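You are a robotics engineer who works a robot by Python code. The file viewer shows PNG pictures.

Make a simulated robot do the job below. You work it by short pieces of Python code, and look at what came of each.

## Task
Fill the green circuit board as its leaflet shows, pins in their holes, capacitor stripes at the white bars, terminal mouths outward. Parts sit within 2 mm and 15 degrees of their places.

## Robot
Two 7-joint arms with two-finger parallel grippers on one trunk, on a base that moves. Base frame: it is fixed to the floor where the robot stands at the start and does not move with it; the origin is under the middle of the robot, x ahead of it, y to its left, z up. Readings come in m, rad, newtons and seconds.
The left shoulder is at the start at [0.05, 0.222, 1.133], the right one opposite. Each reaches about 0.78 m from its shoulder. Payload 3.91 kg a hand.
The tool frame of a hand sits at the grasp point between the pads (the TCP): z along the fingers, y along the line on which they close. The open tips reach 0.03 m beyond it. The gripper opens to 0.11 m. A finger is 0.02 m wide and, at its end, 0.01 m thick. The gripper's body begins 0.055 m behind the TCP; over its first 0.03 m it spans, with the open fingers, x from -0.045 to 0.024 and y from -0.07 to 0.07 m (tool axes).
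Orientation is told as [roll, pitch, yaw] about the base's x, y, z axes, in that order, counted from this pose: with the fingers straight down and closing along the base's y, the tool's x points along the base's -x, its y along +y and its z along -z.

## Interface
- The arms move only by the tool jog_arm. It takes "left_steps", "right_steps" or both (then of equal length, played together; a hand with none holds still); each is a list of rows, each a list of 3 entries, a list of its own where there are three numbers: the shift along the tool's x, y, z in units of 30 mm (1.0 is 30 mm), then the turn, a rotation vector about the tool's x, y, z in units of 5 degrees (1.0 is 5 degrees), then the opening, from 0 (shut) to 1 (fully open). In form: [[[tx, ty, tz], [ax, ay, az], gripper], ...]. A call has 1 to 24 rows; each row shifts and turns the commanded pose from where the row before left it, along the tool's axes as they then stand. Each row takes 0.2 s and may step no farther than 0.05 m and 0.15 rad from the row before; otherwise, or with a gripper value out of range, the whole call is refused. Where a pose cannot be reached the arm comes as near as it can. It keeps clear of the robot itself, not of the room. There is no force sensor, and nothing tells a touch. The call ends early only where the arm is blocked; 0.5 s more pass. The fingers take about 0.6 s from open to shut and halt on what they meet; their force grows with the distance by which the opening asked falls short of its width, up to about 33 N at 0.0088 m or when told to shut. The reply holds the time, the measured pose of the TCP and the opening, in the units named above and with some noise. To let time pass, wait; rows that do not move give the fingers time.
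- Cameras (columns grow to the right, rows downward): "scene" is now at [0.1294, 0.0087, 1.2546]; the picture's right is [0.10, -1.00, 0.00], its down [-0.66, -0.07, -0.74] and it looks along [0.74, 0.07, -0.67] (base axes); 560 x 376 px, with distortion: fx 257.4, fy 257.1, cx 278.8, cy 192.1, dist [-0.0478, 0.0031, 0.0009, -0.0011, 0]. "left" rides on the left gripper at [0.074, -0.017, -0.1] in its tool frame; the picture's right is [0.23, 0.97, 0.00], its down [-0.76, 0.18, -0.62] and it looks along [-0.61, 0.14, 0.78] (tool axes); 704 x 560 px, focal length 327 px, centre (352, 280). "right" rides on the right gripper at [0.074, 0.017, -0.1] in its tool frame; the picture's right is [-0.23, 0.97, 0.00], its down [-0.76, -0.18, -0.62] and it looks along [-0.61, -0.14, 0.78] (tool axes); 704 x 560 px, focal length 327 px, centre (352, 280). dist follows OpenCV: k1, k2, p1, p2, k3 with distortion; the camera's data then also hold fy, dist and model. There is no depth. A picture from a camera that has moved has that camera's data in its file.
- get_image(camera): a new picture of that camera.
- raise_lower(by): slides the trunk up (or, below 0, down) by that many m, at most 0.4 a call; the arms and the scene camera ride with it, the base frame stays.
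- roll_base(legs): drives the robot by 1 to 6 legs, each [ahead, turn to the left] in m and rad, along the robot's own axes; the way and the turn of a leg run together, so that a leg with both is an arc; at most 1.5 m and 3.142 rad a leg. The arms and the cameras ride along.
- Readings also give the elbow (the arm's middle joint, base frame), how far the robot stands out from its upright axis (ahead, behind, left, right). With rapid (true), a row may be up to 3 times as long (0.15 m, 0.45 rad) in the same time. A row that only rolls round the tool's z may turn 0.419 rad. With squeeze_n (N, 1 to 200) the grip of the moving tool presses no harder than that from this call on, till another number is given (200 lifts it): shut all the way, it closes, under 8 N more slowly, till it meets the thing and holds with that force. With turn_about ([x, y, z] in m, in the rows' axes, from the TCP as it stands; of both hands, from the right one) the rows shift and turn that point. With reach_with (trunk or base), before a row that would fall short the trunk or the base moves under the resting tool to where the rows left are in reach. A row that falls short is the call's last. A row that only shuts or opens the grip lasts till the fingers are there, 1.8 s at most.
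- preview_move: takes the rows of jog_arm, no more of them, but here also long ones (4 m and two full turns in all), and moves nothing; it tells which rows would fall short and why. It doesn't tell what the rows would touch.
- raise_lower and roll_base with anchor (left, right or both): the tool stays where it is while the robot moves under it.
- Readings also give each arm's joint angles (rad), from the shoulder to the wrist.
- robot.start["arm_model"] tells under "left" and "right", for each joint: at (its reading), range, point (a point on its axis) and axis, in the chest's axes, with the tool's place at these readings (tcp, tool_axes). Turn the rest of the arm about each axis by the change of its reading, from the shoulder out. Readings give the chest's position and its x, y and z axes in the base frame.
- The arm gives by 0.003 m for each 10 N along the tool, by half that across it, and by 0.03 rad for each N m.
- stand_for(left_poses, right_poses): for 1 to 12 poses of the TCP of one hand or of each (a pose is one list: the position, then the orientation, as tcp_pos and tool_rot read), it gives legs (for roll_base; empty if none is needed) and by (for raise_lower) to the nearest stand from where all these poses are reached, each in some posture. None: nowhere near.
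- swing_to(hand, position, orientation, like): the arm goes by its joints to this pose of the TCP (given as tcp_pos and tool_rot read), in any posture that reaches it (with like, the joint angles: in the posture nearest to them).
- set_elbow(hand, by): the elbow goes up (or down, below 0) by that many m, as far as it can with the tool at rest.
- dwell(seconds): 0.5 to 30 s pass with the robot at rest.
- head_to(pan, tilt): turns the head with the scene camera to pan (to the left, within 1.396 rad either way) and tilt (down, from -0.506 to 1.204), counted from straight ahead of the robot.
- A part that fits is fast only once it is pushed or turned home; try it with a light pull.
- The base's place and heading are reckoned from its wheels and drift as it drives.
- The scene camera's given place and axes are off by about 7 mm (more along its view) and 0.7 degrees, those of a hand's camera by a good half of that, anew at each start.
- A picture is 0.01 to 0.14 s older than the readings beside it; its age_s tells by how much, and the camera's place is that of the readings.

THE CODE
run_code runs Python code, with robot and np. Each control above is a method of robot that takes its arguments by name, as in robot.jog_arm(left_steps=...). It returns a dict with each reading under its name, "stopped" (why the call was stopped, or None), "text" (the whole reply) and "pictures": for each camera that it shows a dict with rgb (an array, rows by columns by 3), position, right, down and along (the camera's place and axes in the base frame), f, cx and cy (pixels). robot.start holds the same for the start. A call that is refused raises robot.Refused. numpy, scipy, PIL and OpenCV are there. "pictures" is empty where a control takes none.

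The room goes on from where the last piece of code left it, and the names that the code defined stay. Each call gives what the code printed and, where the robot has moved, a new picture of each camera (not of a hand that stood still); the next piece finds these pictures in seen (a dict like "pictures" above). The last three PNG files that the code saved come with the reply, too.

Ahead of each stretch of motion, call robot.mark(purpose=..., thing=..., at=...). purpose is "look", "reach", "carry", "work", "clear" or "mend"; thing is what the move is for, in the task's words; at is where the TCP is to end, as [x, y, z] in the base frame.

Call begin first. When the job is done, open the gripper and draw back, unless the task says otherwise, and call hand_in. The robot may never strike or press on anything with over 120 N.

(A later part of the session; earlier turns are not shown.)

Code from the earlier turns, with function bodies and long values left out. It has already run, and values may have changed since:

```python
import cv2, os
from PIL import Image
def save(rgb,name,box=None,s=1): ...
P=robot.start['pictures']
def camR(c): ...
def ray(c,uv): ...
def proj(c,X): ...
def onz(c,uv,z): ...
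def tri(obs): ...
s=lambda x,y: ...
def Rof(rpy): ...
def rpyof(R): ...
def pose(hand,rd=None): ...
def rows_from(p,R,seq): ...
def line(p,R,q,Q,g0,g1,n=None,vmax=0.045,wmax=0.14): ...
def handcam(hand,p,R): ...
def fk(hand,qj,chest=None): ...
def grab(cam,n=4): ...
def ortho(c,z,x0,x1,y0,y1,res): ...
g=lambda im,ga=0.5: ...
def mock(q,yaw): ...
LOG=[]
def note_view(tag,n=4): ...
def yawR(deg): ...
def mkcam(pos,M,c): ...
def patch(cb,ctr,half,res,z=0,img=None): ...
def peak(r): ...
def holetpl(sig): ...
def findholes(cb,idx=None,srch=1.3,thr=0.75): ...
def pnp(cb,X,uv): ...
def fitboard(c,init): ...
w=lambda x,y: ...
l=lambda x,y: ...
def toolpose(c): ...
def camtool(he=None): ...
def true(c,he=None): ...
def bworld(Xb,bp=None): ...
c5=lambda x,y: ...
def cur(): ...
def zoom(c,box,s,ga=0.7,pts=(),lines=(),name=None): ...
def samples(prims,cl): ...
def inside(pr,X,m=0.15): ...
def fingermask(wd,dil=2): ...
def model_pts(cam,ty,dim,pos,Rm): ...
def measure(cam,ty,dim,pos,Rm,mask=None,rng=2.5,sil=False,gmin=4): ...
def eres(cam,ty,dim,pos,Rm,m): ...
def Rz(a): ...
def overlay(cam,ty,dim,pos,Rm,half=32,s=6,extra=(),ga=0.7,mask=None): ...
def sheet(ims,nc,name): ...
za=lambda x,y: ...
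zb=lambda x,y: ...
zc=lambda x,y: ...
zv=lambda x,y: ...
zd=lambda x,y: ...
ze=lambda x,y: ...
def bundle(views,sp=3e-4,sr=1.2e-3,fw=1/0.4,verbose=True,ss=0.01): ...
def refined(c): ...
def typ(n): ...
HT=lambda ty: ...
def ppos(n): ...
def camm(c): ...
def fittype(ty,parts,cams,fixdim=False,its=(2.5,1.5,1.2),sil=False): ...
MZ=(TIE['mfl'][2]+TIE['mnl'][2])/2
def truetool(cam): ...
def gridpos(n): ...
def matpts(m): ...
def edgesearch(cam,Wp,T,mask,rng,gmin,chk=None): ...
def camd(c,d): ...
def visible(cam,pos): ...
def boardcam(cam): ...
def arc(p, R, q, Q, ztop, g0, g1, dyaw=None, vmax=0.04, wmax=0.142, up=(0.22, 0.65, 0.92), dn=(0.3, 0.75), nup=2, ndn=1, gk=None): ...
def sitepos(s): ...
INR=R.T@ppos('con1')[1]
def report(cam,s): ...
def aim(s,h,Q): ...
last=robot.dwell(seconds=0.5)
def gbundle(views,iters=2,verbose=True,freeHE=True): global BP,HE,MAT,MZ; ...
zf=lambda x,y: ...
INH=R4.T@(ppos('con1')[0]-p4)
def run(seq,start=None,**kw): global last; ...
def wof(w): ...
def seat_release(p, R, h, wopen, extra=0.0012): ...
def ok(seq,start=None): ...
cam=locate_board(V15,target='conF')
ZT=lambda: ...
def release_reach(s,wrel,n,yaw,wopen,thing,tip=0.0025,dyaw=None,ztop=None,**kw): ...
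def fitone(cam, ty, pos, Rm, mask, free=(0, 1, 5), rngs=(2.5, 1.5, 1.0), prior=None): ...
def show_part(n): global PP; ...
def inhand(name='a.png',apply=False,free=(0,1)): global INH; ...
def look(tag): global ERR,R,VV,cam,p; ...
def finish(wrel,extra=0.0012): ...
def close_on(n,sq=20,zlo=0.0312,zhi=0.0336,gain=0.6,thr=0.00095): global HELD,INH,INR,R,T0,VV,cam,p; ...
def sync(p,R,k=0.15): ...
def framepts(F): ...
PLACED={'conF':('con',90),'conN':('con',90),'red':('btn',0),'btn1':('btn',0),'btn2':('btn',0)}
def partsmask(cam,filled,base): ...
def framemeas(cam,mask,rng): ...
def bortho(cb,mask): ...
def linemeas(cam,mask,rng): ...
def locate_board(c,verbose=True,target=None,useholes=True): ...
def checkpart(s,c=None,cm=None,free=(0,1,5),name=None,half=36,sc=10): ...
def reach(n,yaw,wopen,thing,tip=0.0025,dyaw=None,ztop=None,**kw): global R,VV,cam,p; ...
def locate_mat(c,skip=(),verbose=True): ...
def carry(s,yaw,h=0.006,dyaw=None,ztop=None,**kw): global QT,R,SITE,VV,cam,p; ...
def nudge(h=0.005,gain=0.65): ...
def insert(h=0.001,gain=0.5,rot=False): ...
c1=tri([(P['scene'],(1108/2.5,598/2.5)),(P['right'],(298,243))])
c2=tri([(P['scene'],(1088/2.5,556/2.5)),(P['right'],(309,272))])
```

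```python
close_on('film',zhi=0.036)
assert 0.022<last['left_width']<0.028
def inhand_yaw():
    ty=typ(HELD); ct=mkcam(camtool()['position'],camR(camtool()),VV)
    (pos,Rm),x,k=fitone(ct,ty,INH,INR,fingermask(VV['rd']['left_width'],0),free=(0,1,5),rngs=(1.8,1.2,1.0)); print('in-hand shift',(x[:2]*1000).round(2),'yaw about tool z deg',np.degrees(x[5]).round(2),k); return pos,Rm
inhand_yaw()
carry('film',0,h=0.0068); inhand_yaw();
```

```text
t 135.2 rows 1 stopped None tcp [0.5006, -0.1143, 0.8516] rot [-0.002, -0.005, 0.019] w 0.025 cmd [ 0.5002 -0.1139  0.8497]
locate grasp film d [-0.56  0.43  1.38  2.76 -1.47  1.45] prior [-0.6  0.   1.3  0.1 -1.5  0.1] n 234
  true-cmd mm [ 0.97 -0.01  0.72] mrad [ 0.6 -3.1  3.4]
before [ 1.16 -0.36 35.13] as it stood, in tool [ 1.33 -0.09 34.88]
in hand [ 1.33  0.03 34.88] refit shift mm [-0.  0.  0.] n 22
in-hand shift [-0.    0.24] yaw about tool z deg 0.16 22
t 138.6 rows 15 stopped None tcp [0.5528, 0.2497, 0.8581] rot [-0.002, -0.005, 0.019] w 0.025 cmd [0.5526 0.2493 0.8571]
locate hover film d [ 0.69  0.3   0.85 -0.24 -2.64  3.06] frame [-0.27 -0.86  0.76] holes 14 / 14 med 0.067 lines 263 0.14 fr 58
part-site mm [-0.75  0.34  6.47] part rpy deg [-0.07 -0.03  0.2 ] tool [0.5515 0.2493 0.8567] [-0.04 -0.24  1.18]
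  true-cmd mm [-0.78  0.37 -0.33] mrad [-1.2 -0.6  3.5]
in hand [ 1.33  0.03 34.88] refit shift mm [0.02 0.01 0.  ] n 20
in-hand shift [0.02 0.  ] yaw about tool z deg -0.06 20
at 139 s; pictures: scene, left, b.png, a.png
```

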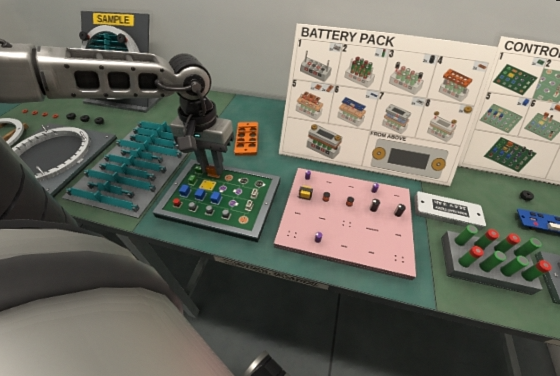

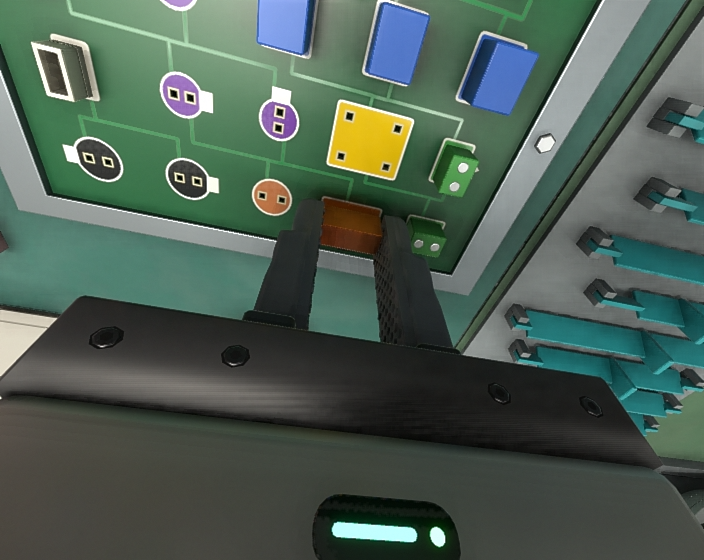

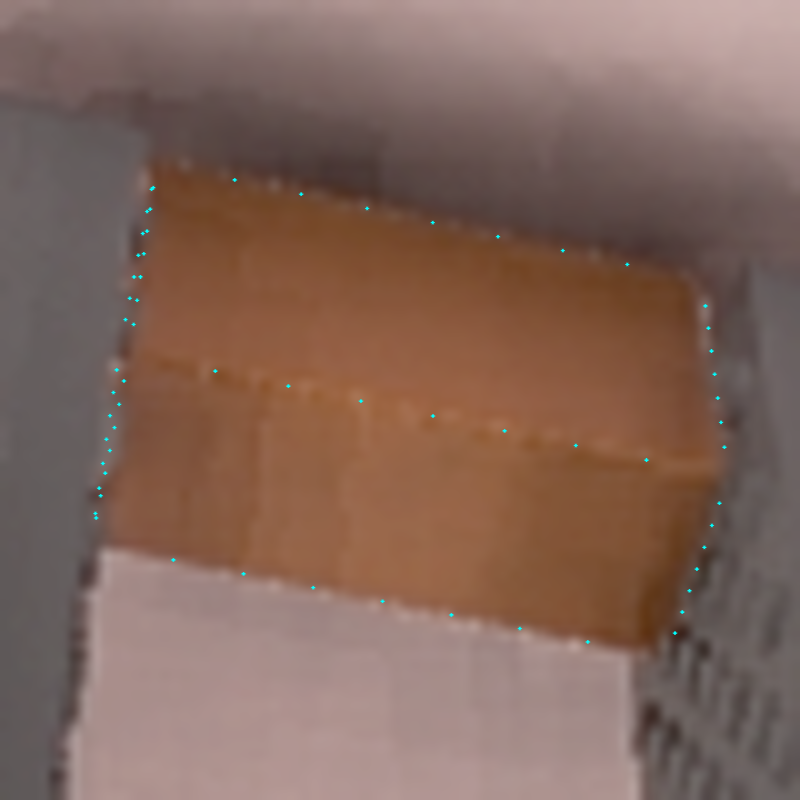

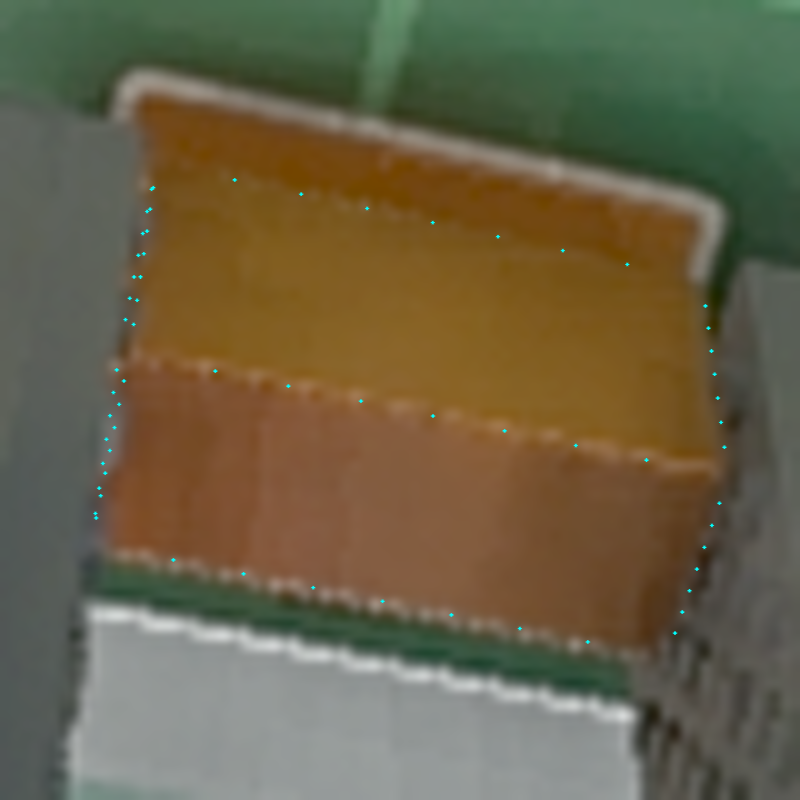

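```python
insert(gain=0.45)
finish(0.030); PLACED['film']=('film',0)
vb=[c for c in LOG if c['tag']=='pre btnR'][0]; cb=camd(vb,vb['d'])
u=proj(cb,ppos('ind2')[0]+[0,0,0.008])[0].astype(int)
im=zoom(cb,(u[0]-45,u[1]-40,u[0]+45,u[1]+40),12,0.6)
n_=(cb['position']-ppos('ind2')[0])*[1,1,0]; n_/=np.linalg.norm(n_)
for z in range(0,16):
    v=proj(cb,ppos('ind2')[0]+n_*0.00745+[0,0,z/1000])[0]; cv2.circle(im,(int((v[0]-u[0]+45.5)*12),int((v[1]-u[1]+40.5)*12)),2,(0,255,255),-1)
Image.fromarray(im).save('a.png')
```

```text
t 139.5 rows 3 stopped None tcp [0.5538, 0.25, 0.8527] rot [-0.002, -0.003, 0.019] w 0.025 cmd [0.5528 0.2492 0.8515]
locate in film d [-0.96  0.44  0.41 -0.18  0.41  0.25] frame [-0.3  -0.    0.07] holes 14 / 14 med 0.066 lines 252 0.13 fr 46
part-site mm [0.04 0.33 1.15] part rpy deg [-0.07 -0.02  0.16] tool [0.5523 0.2493 0.8514] [-0.04 -0.22  1.14]
in hand [ 1.33  0.03 34.88] refit shift mm [ 0.27 -0.41  0.  ] n 23
t 139.9 rows 1 stopped None tcp [0.5523, 0.2487, 0.8504] rot [-0.002, -0.005, 0.019] w 0.025 cmd [0.5528 0.2491 0.8492]
locate seat film d [-0.69  0.24  0.07 -1.22 -0.03  2.14] frame [-0.29 -0.    0.2 ] holes 14 / 14 med 0.058 lines 258 0.14 fr 45
part-site mm [-0.01  0.31  0.15] part rpy deg [-0.06 -0.06  0.17] tool [0.5522 0.2492 0.8504] [-0.03 -0.26  1.14]
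t 140.5 rows 1 stopped None tcp [0.5534, 0.2495, 0.8489] rot [0.0, -0.005, 0.019] w 0.0304 cmd [0.5528 0.2491 0.8492]
at 141 s; pictures: scene, left, c.png, a.png
```

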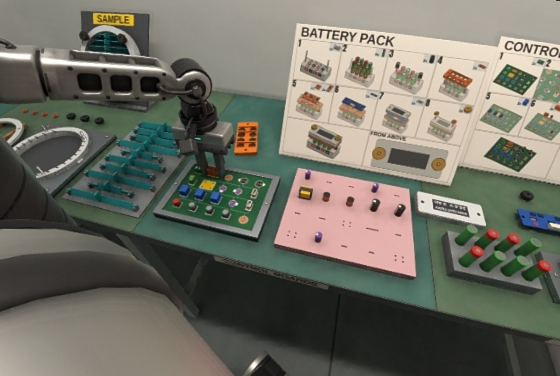

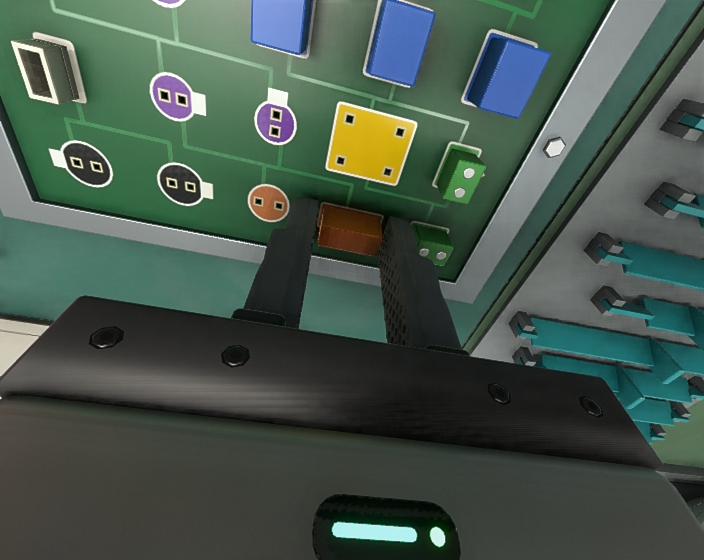

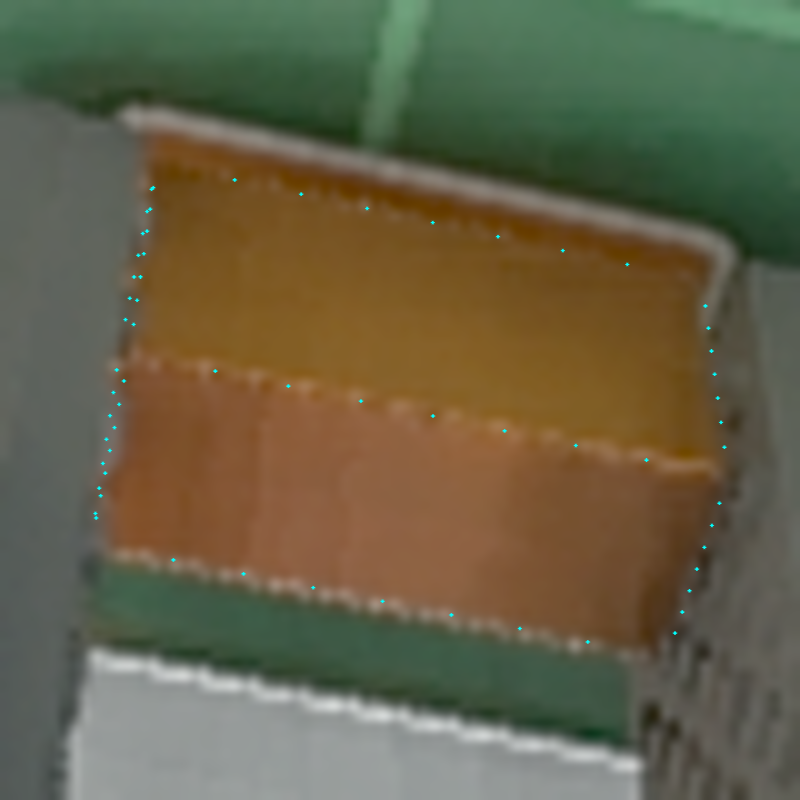

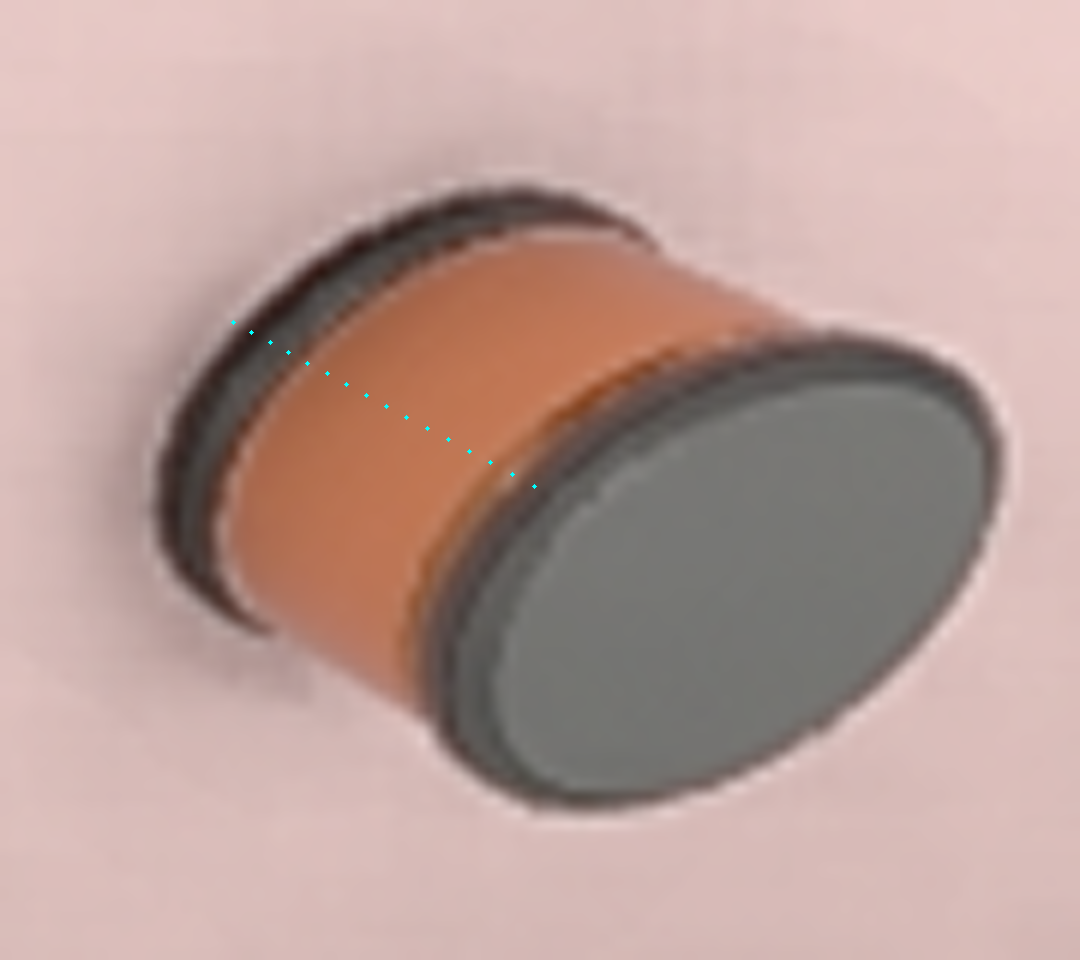

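```python
reach('ind1',0,0.025,'choke (round inductor)',tip=0.0015)
```

```text
t 143.4 rows 12 stopped None tcp [0.5506, -0.0127, 0.8471] rot [-0.002, -0.005, 0.019] w 0.0249 cmd [ 0.5506 -0.0129  0.847 ]
locate pre ind1 d [ 0.41 -0.07  1.35 -1.06  0.71  0.51] prior [ 0.4 -0.3  0.2 -1.  -0.3  0.4] n 259
  true-cmd mm [-0.42  0.72  0.98] mrad [-1.  -3.8  2.4]
part refit mm [0.12 0.11] deg 0.0 54 | in tool [-0.4  -0.58 32.48] tool rpy [-0.06 -0.22  1.07]
at 143 s; pictures: scene, left, a.png
```

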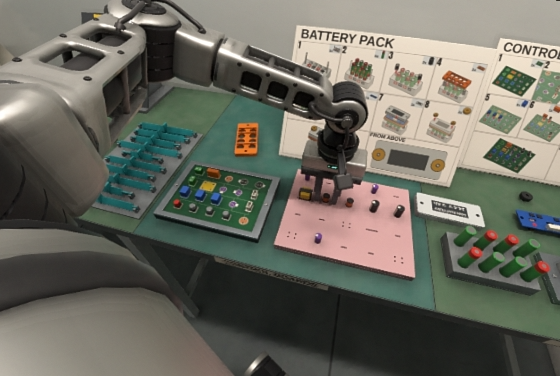

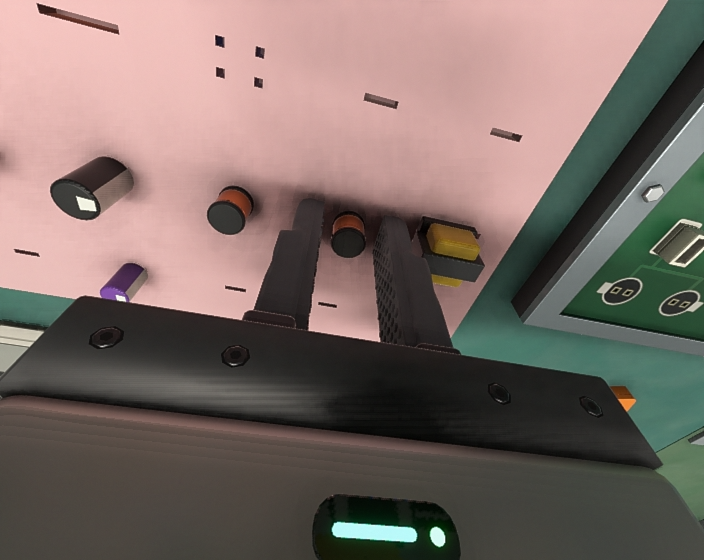

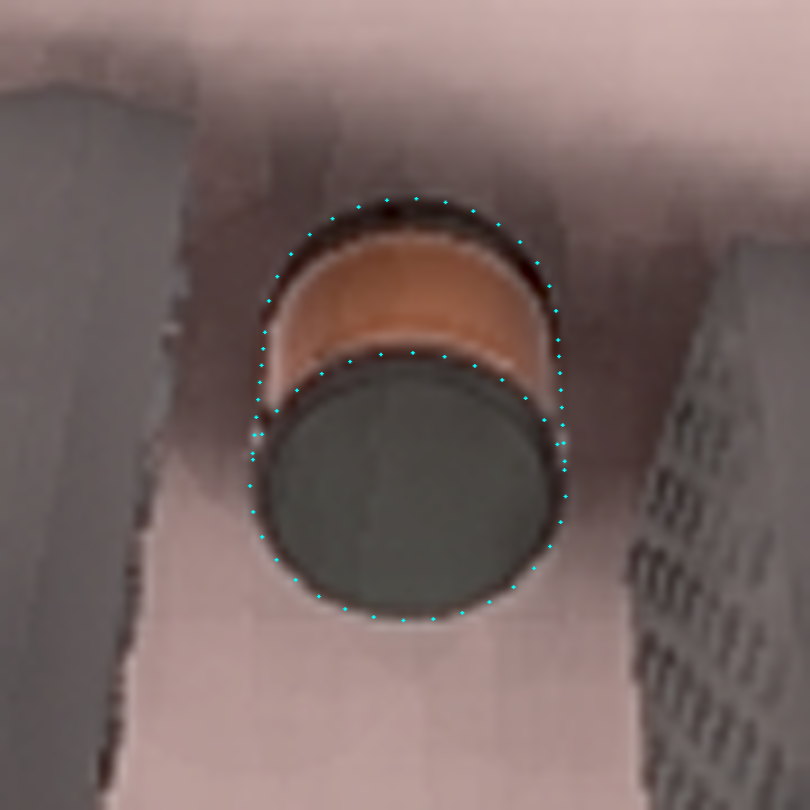

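```python
close_on('ind1',zlo=0.0305,zhi=0.0313,gain=0.7)
```

```text
t 144.6 rows 3 stopped None tcp [0.5501, -0.012, 0.8463] rot [-0.003, -0.004, 0.012] w 0.0141 cmd [ 0.5505 -0.0132  0.846 ]
locate grasp ind1 d [-0.59 -0.07  0.2  -1.82  0.68  0.47] prior [-0.4  0.   0.3 -1.6  0.4  0.5] n 193
  true-cmd mm [-0.22  1.1  -0.09] mrad [-1.4 -3.5 -5.1]
before [-0.4  -0.58 32.48] as it stood, in tool [-0.26 -0.64 30.45]
in hand [-0.26  0.03 30.45] refit shift mm [-0.04  0.    0.  ] n 28
at 145 s; pictures: scene, left, b.png
```

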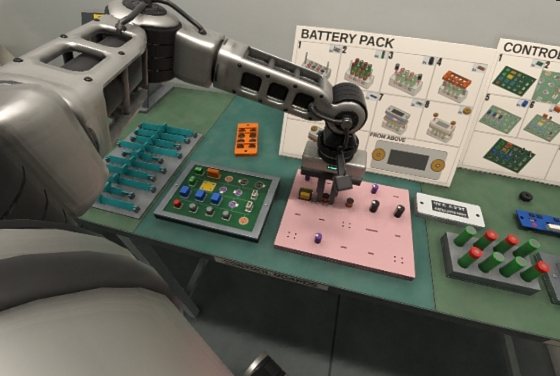

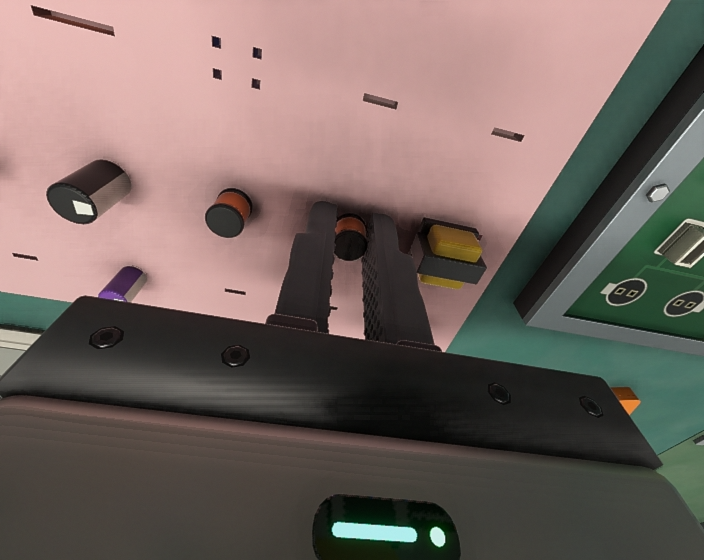

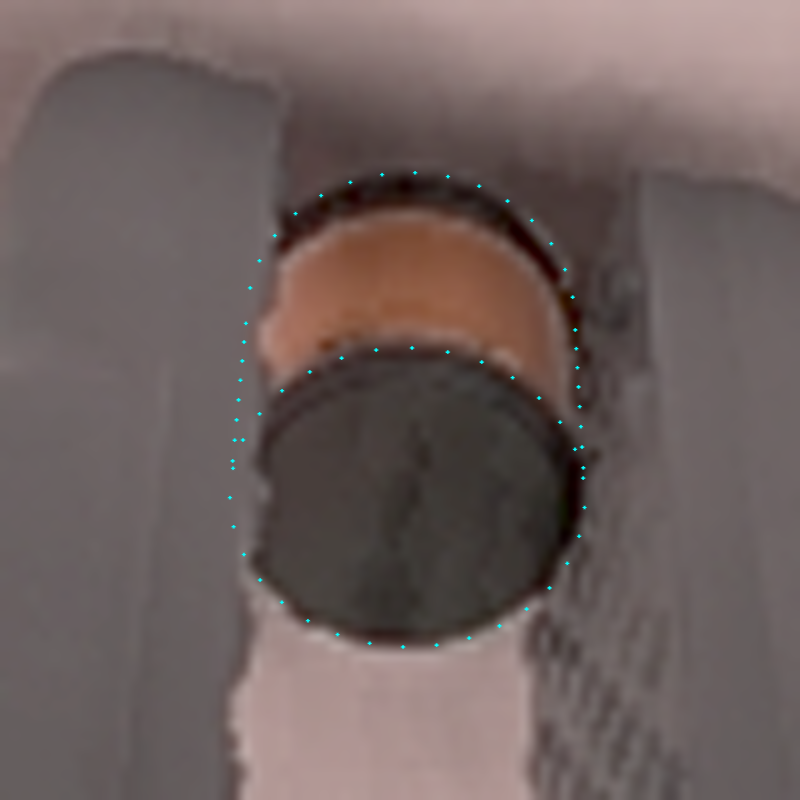

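```python
carry('indF',0,h=0.0068,ztop=MZ+0.0305+0.036)
sc=grab('scene',6); zoom(sc,(280,165,420,270),8,0.8,name='b.png');
```

```text
t 147.3 rows 11 stopped None tcp [0.5524, 0.2132, 0.8532] rot [-0.001, -0.006, 0.012] w 0.0141 cmd [0.5516 0.2123 0.8526]
locate hover indF d [ 0.07 -0.56  0.32  0.82 -2.74 -0.79] frame [-0.23 -0.6  -0.45] holes 14 / 14 med 0.084 lines 286 0.14 fr 63
part-site mm [0.12 0.25 6.44] part rpy deg [ 0.15 -0.19 -0.03] tool [0.5513 0.2121 0.8523] [ 0.06 -0.43  0.67]
  true-cmd mm [ 0.01  0.17 -0.37] mrad [ 2.7 -3.4 -0.5]
in hand [-0.29  0.03 30.45] refit shift mm [-0.18 -0.07  0.  ] n 23
at 147 s; pictures: scene, left, a.png, b.png
```

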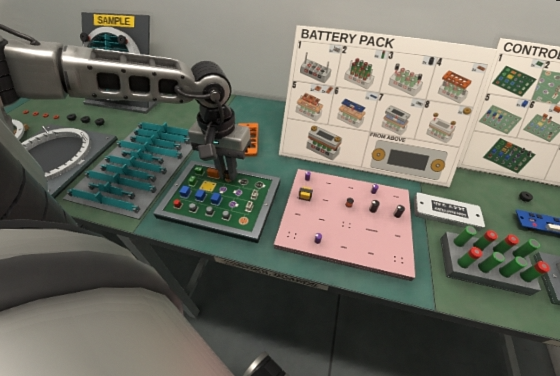

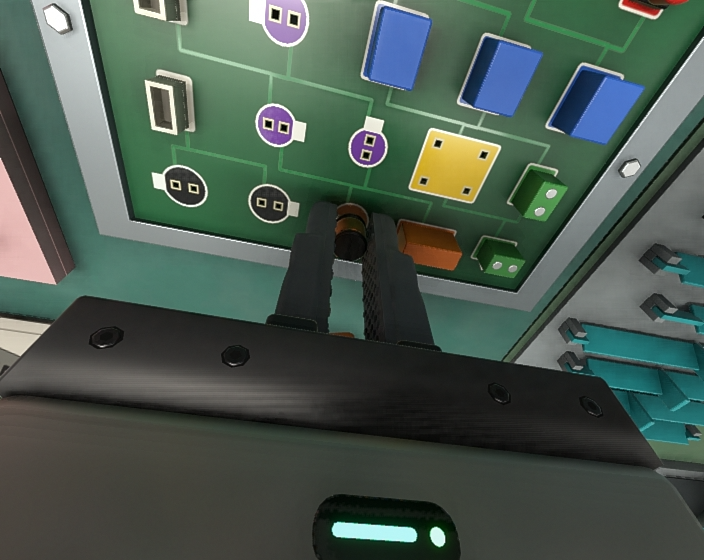

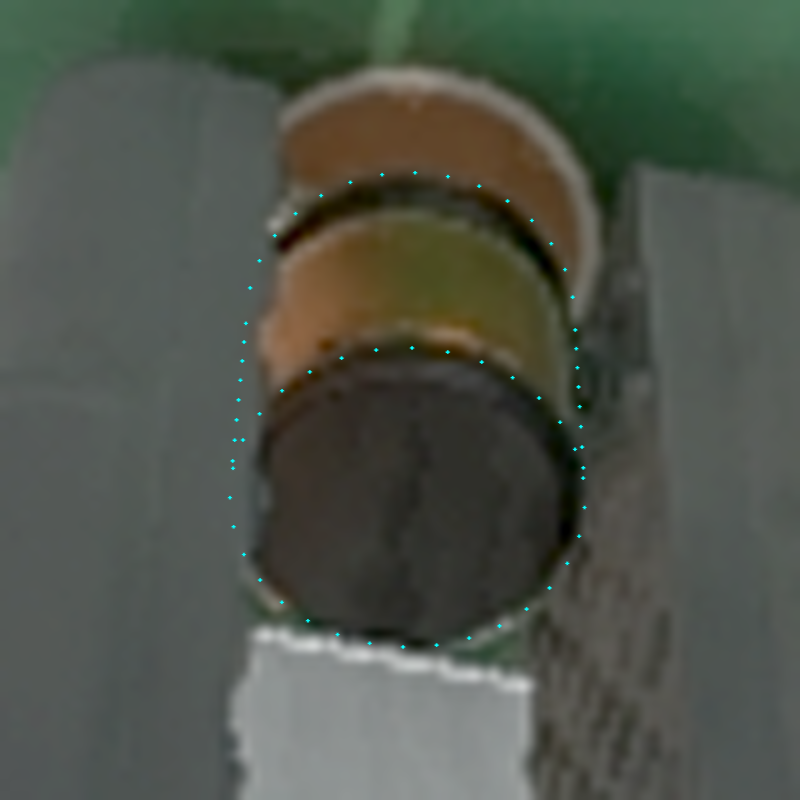

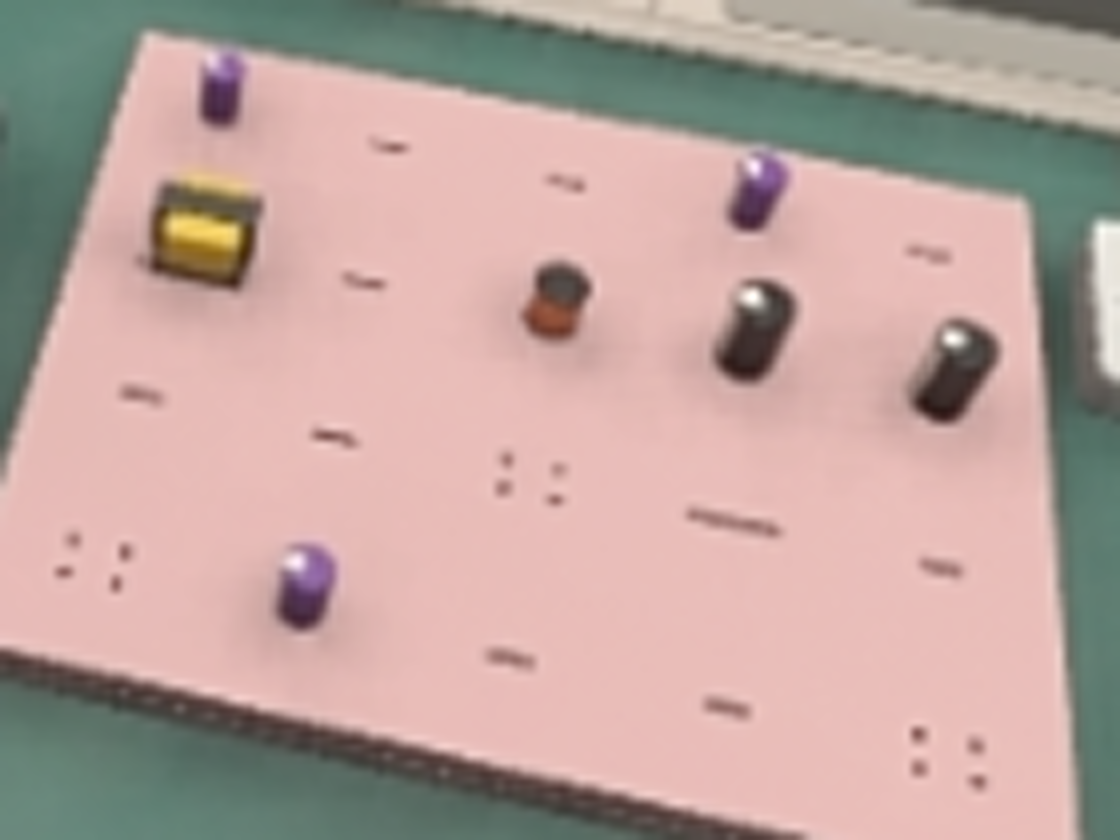

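```python
insert(gain=0.5,h=0.0012)
finish(0.0205,extra=0.0006); PLACED['indF']=('ind',0)
reach('ind2',90,0.025,'choke (round inductor)',tip=0.0015)
```

```text
t 148.2 rows 3 stopped None tcp [0.5532, 0.2131, 0.8476] rot [-0.003, -0.004, 0.012] w 0.0141 cmd [0.5515 0.2122 0.8473]
locate in indF d [-0.65 -0.39  0.65 -0.53 -2.06  0.25] frame [-0.22 -0.59 -0.49] holes 14 / 14 med 0.079 lines 290 0.14 fr 64
part-site mm [0.4  0.45 2.18] part rpy deg [ 0.12 -0.16  0.01] tool [0.5516 0.2123 0.848 ] [ 0.03 -0.39  0.71]
in hand [-0.29  0.03 30.45] refit shift mm [-0.07 -0.13  0.  ] n 27
t 148.8 rows 1 stopped None tcp [0.5512, 0.213, 0.8464] rot [-0.001, -0.006, 0.012] w 0.0141 cmd [0.5514 0.2121 0.8445]
locate seat indF d [-1.02 -0.56  0.34  0.61 -1.8   0.09] frame [-0.17 -0.57 -0.09] holes 14 / 14 med 0.101 lines 292 0.14 fr 61
part-site mm [-0.22  0.3  -0.15] part rpy deg [ 0.12 -0.22  0.02] tool [0.551  0.2122 0.8457] [ 0.03 -0.45  0.72]
t 149.3 rows 1 stopped None tcp [0.5511, 0.2128, 0.8462] rot [-0.001, -0.006, 0.012] w 0.0223 cmd [0.5514 0.2121 0.8445]
t 153.1 rows 17 stopped None tcp [0.5511, -0.0622, 0.8468] rot [0.002, -0.002, 1.585] w 0.0248 cmd [ 0.5514 -0.063   0.847 ]
locate pre ind2 d [ 2.25 -0.19 -0.16 -1.37  1.99  1.41] prior [ 1.3 -0.   0.3 -0.2 -0.1  0.7] n 267
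  true-cmd mm [-0.61  0.73 -0.86] mrad [ 0.9  4.2 -2.1]
part refit mm [-0.15  0.18] deg 0.0 60 | in tool [ 0.58 -0.58 30.64] tool rpy [ 0.24 -0.06 90.81]
at 153 s; pictures: scene, left, c.png, a.png
```

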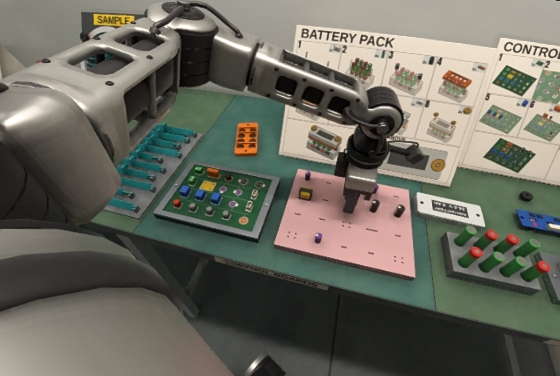

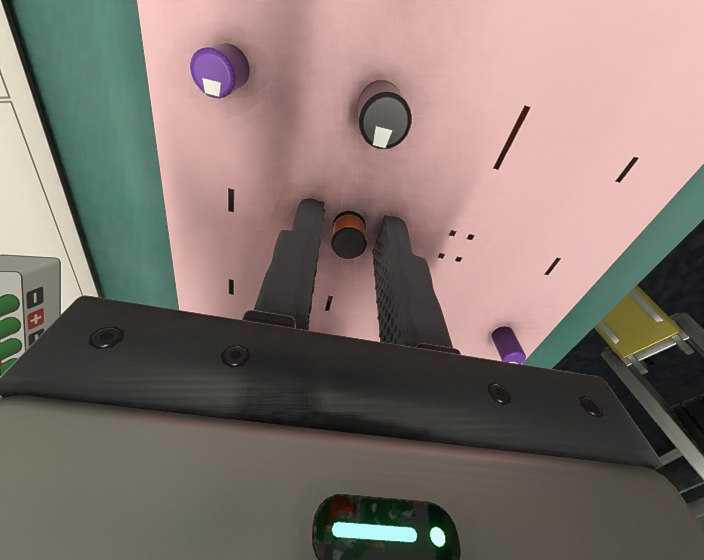

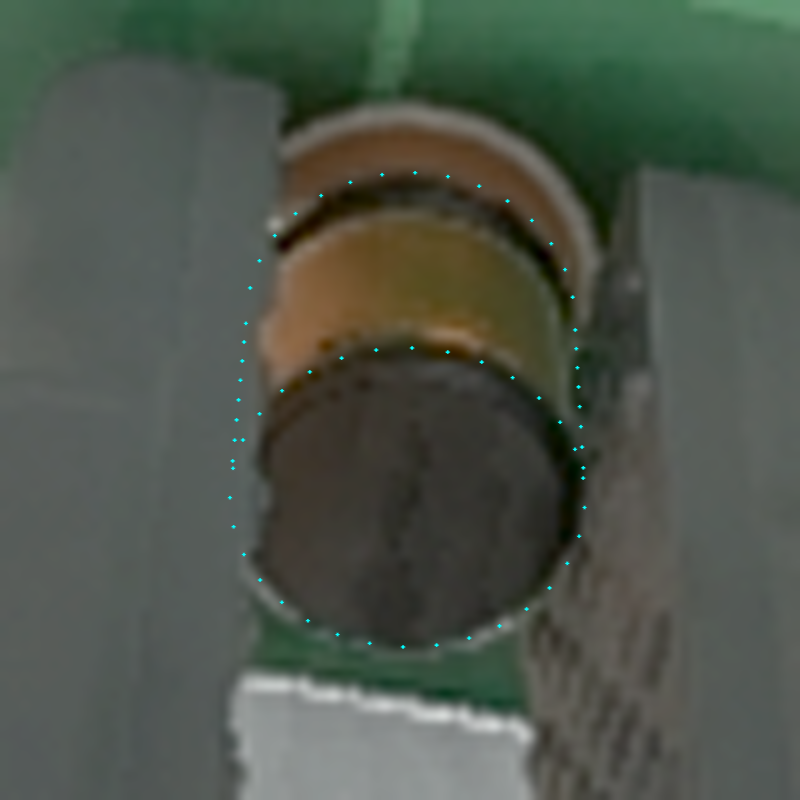

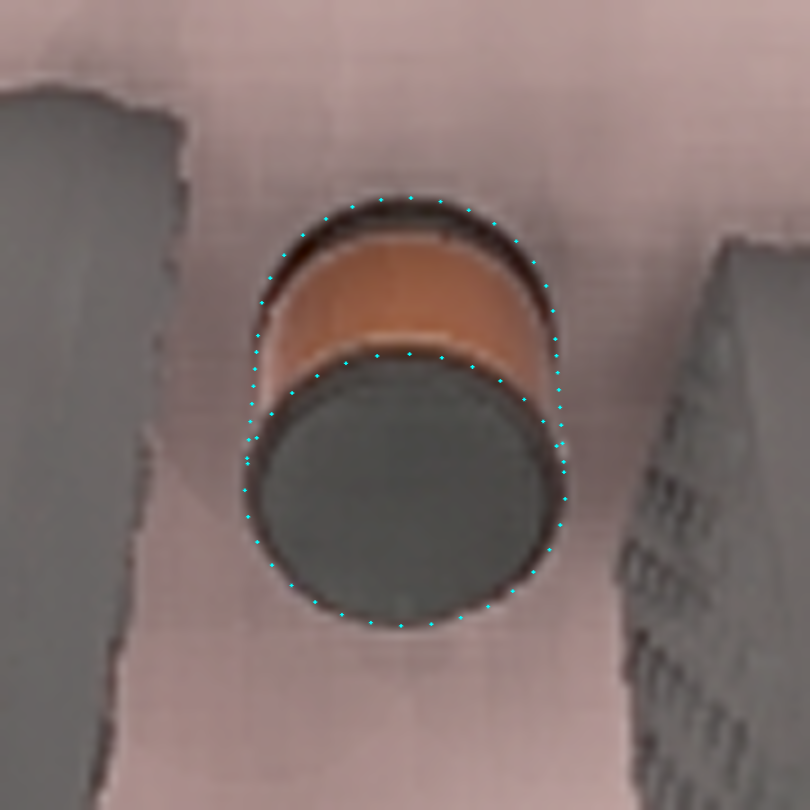

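```python
close_on('ind2',zlo=0.0303,zhi=0.0315,gain=0.7)
assert 0.012<last['left_width']<0.016
carry('indN',0,h=0.0068,ztop=MZ+0.0305+0.036)
```

```text
t 154.0 rows 1 stopped None tcp [0.5511, -0.0621, 0.8475] rot [0.002, -0.002, 1.585] w 0.0139 cmd [ 0.5513 -0.0629  0.8469]
locate grasp ind2 d [ 0.55 -1.15  0.97 -2.62  0.92  0.76] prior [ 0.5 -0.5  0.8 -0.8 -0.2  0.3] n 203
  true-cmd mm [-0.59  0.68  0.11] mrad [ 0.9  2.6 -1.6]
before [ 0.58 -0.58 30.64] as it stood, in tool [ 0.66 -0.62 31.47]
in hand [ 0.66  0.03 30.74] refit shift mm [0.35 0.   0.  ] n 28
t 157.8 rows 17 stopped None tcp [0.4516, 0.1374, 0.8521] rot [-0.001, -0.008, 0.015] w 0.0138 cmd [0.4523 0.1365 0.8529]
locate hover indN d [-0.74 -0.52  0.73 -0.64  0.53  0.53] frame [-0.1  -0.66 -0.52] holes 1 / 1 med 0.07 lines 73 0.09 fr 119
part-site mm [-0.93  0.77  7.2 ] part rpy deg [  0.36  -0.16 -90.13] tool [0.4508 0.1369 0.8533] [ 0.03 -0.42  0.74]
  true-cmd mm [-1.14  0.83  0.41] mrad [-2.7 -6.3 -2.2]
in hand [ 1.01  0.03 30.74] refit shift mm [ 0.06 -0.32  0.  ] n 27
at 158 s; pictures: scene, left, b.png, a.png
```

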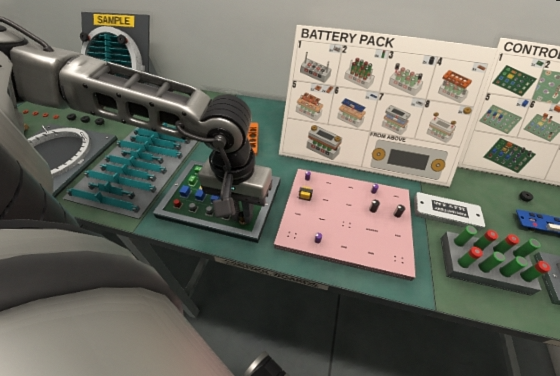

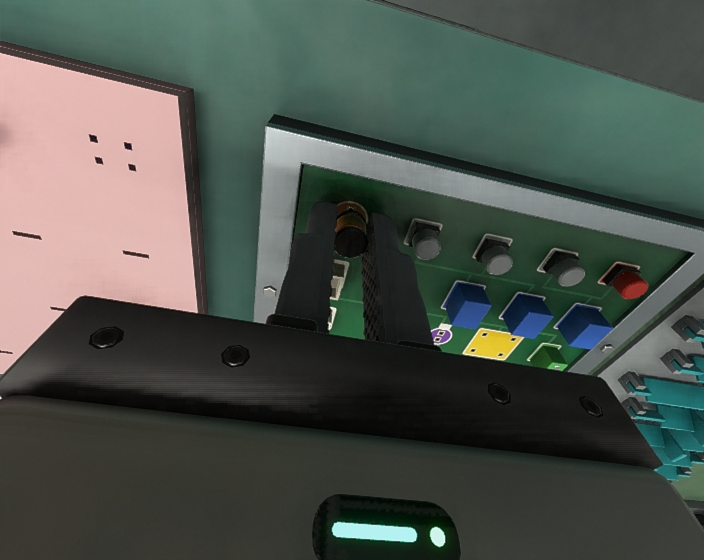

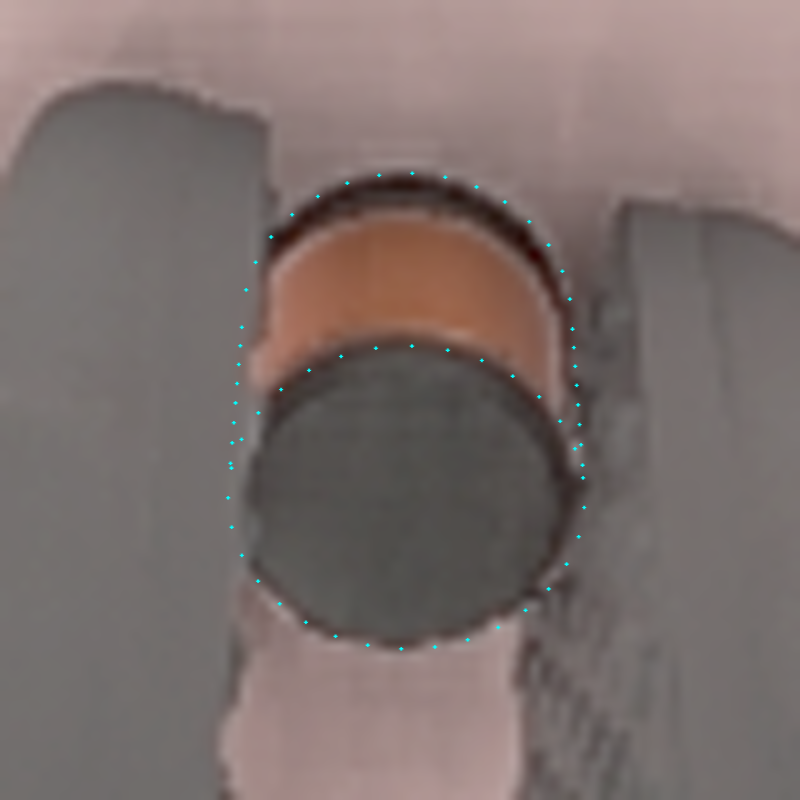

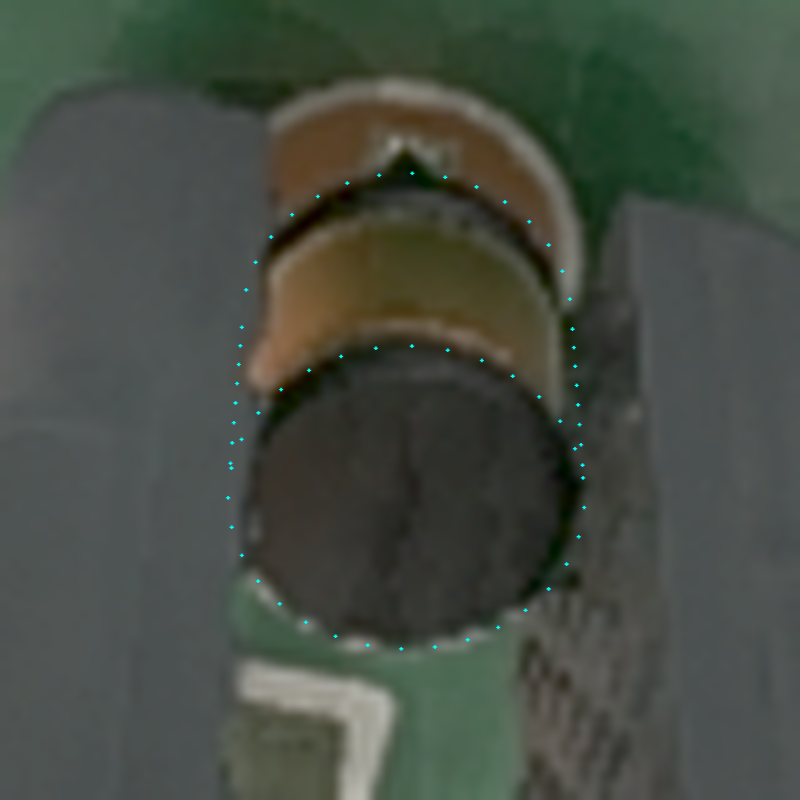

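```python
INH=np.array([0.00078,-0.00022,0.0312]); p,R=report(cam,SITE)
insert(gain=0.45,h=0.001)
finish(0.022,extra=0.0008); PLACED['indN']=('ind',90)
reach('pur1',0,0.022,'purple capacitor',tip=0.005)
```

```text
part-site mm [-0.7   0.51  6.74] part rpy deg [  0.36  -0.16 -90.13] tool [0.4508 0.1369 0.8533] [ 0.03 -0.42  0.74]
t 158.8 rows 3 stopped None tcp [0.4522, 0.1374, 0.8476] rot [0.003, -0.005, 0.014] w 0.0138 cmd [0.4524 0.1364 0.8472]
locate in indN d [-0.07  0.63  0.71 -0.06  1.25  0.18] frame [ 0.01 -0.6  -0.54] holes 1 / 1 med 0.132 lines 66 0.08 fr 115
part-site mm [0.38 0.28 0.28] part rpy deg [  0.27  -0.06 -90.02] tool [0.452  0.1367 0.8469] [ 0.13 -0.33  0.84]
in hand [ 0.78 -0.22 31.2 ] refit shift mm [ 0.17 -0.08  0.  ] n 27
t 159.3 rows 1 stopped None tcp [0.4521, 0.1374, 0.8476] rot [0.002, -0.006, 0.014] w 0.0138 cmd [0.4523 0.1364 0.8461]
locate seat indN d [-0.15  0.61  0.79 -0.24  1.13  0.26] frame [ 0.01 -0.62 -0.26] holes 1 / 1 med 0.146 lines 64 0.07 fr 111
part-site mm [0.34 0.2  0.32] part rpy deg [  0.33  -0.09 -90.03] tool [0.4519 0.1366 0.8469] [ 0.1  -0.39  0.83]
t 159.9 rows 1 stopped None tcp [0.4509, 0.1362, 0.846] rot [0.002, -0.006, 0.014] w 0.0219 cmd [0.4523 0.1364 0.8461]
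t 162.3 rows 10 stopped None tcp [0.6022, 0.0387, 0.8509] rot [0.004, -0.004, 0.013] w 0.0219 cmd [0.6019 0.038  0.8505]
locate pre pur1 d [ 0.95  0.58 -0.19  1.13  0.38 -0.75] prior [ 0.2 -0.   0.4  0.7  0.  -0.6] n 99
  true-cmd mm [ 0.91  1.27 -0.64] mrad [ 3.7 -3.6 -2.8]
part refit mm [-0.21 -0.1 ] deg 0.0 60 | in tool [ 1.27 -1.48 34.35] tool rpy [ 0.21 -0.21  0.77]
at 162 s; pictures: scene, left, c.png, a.png
```

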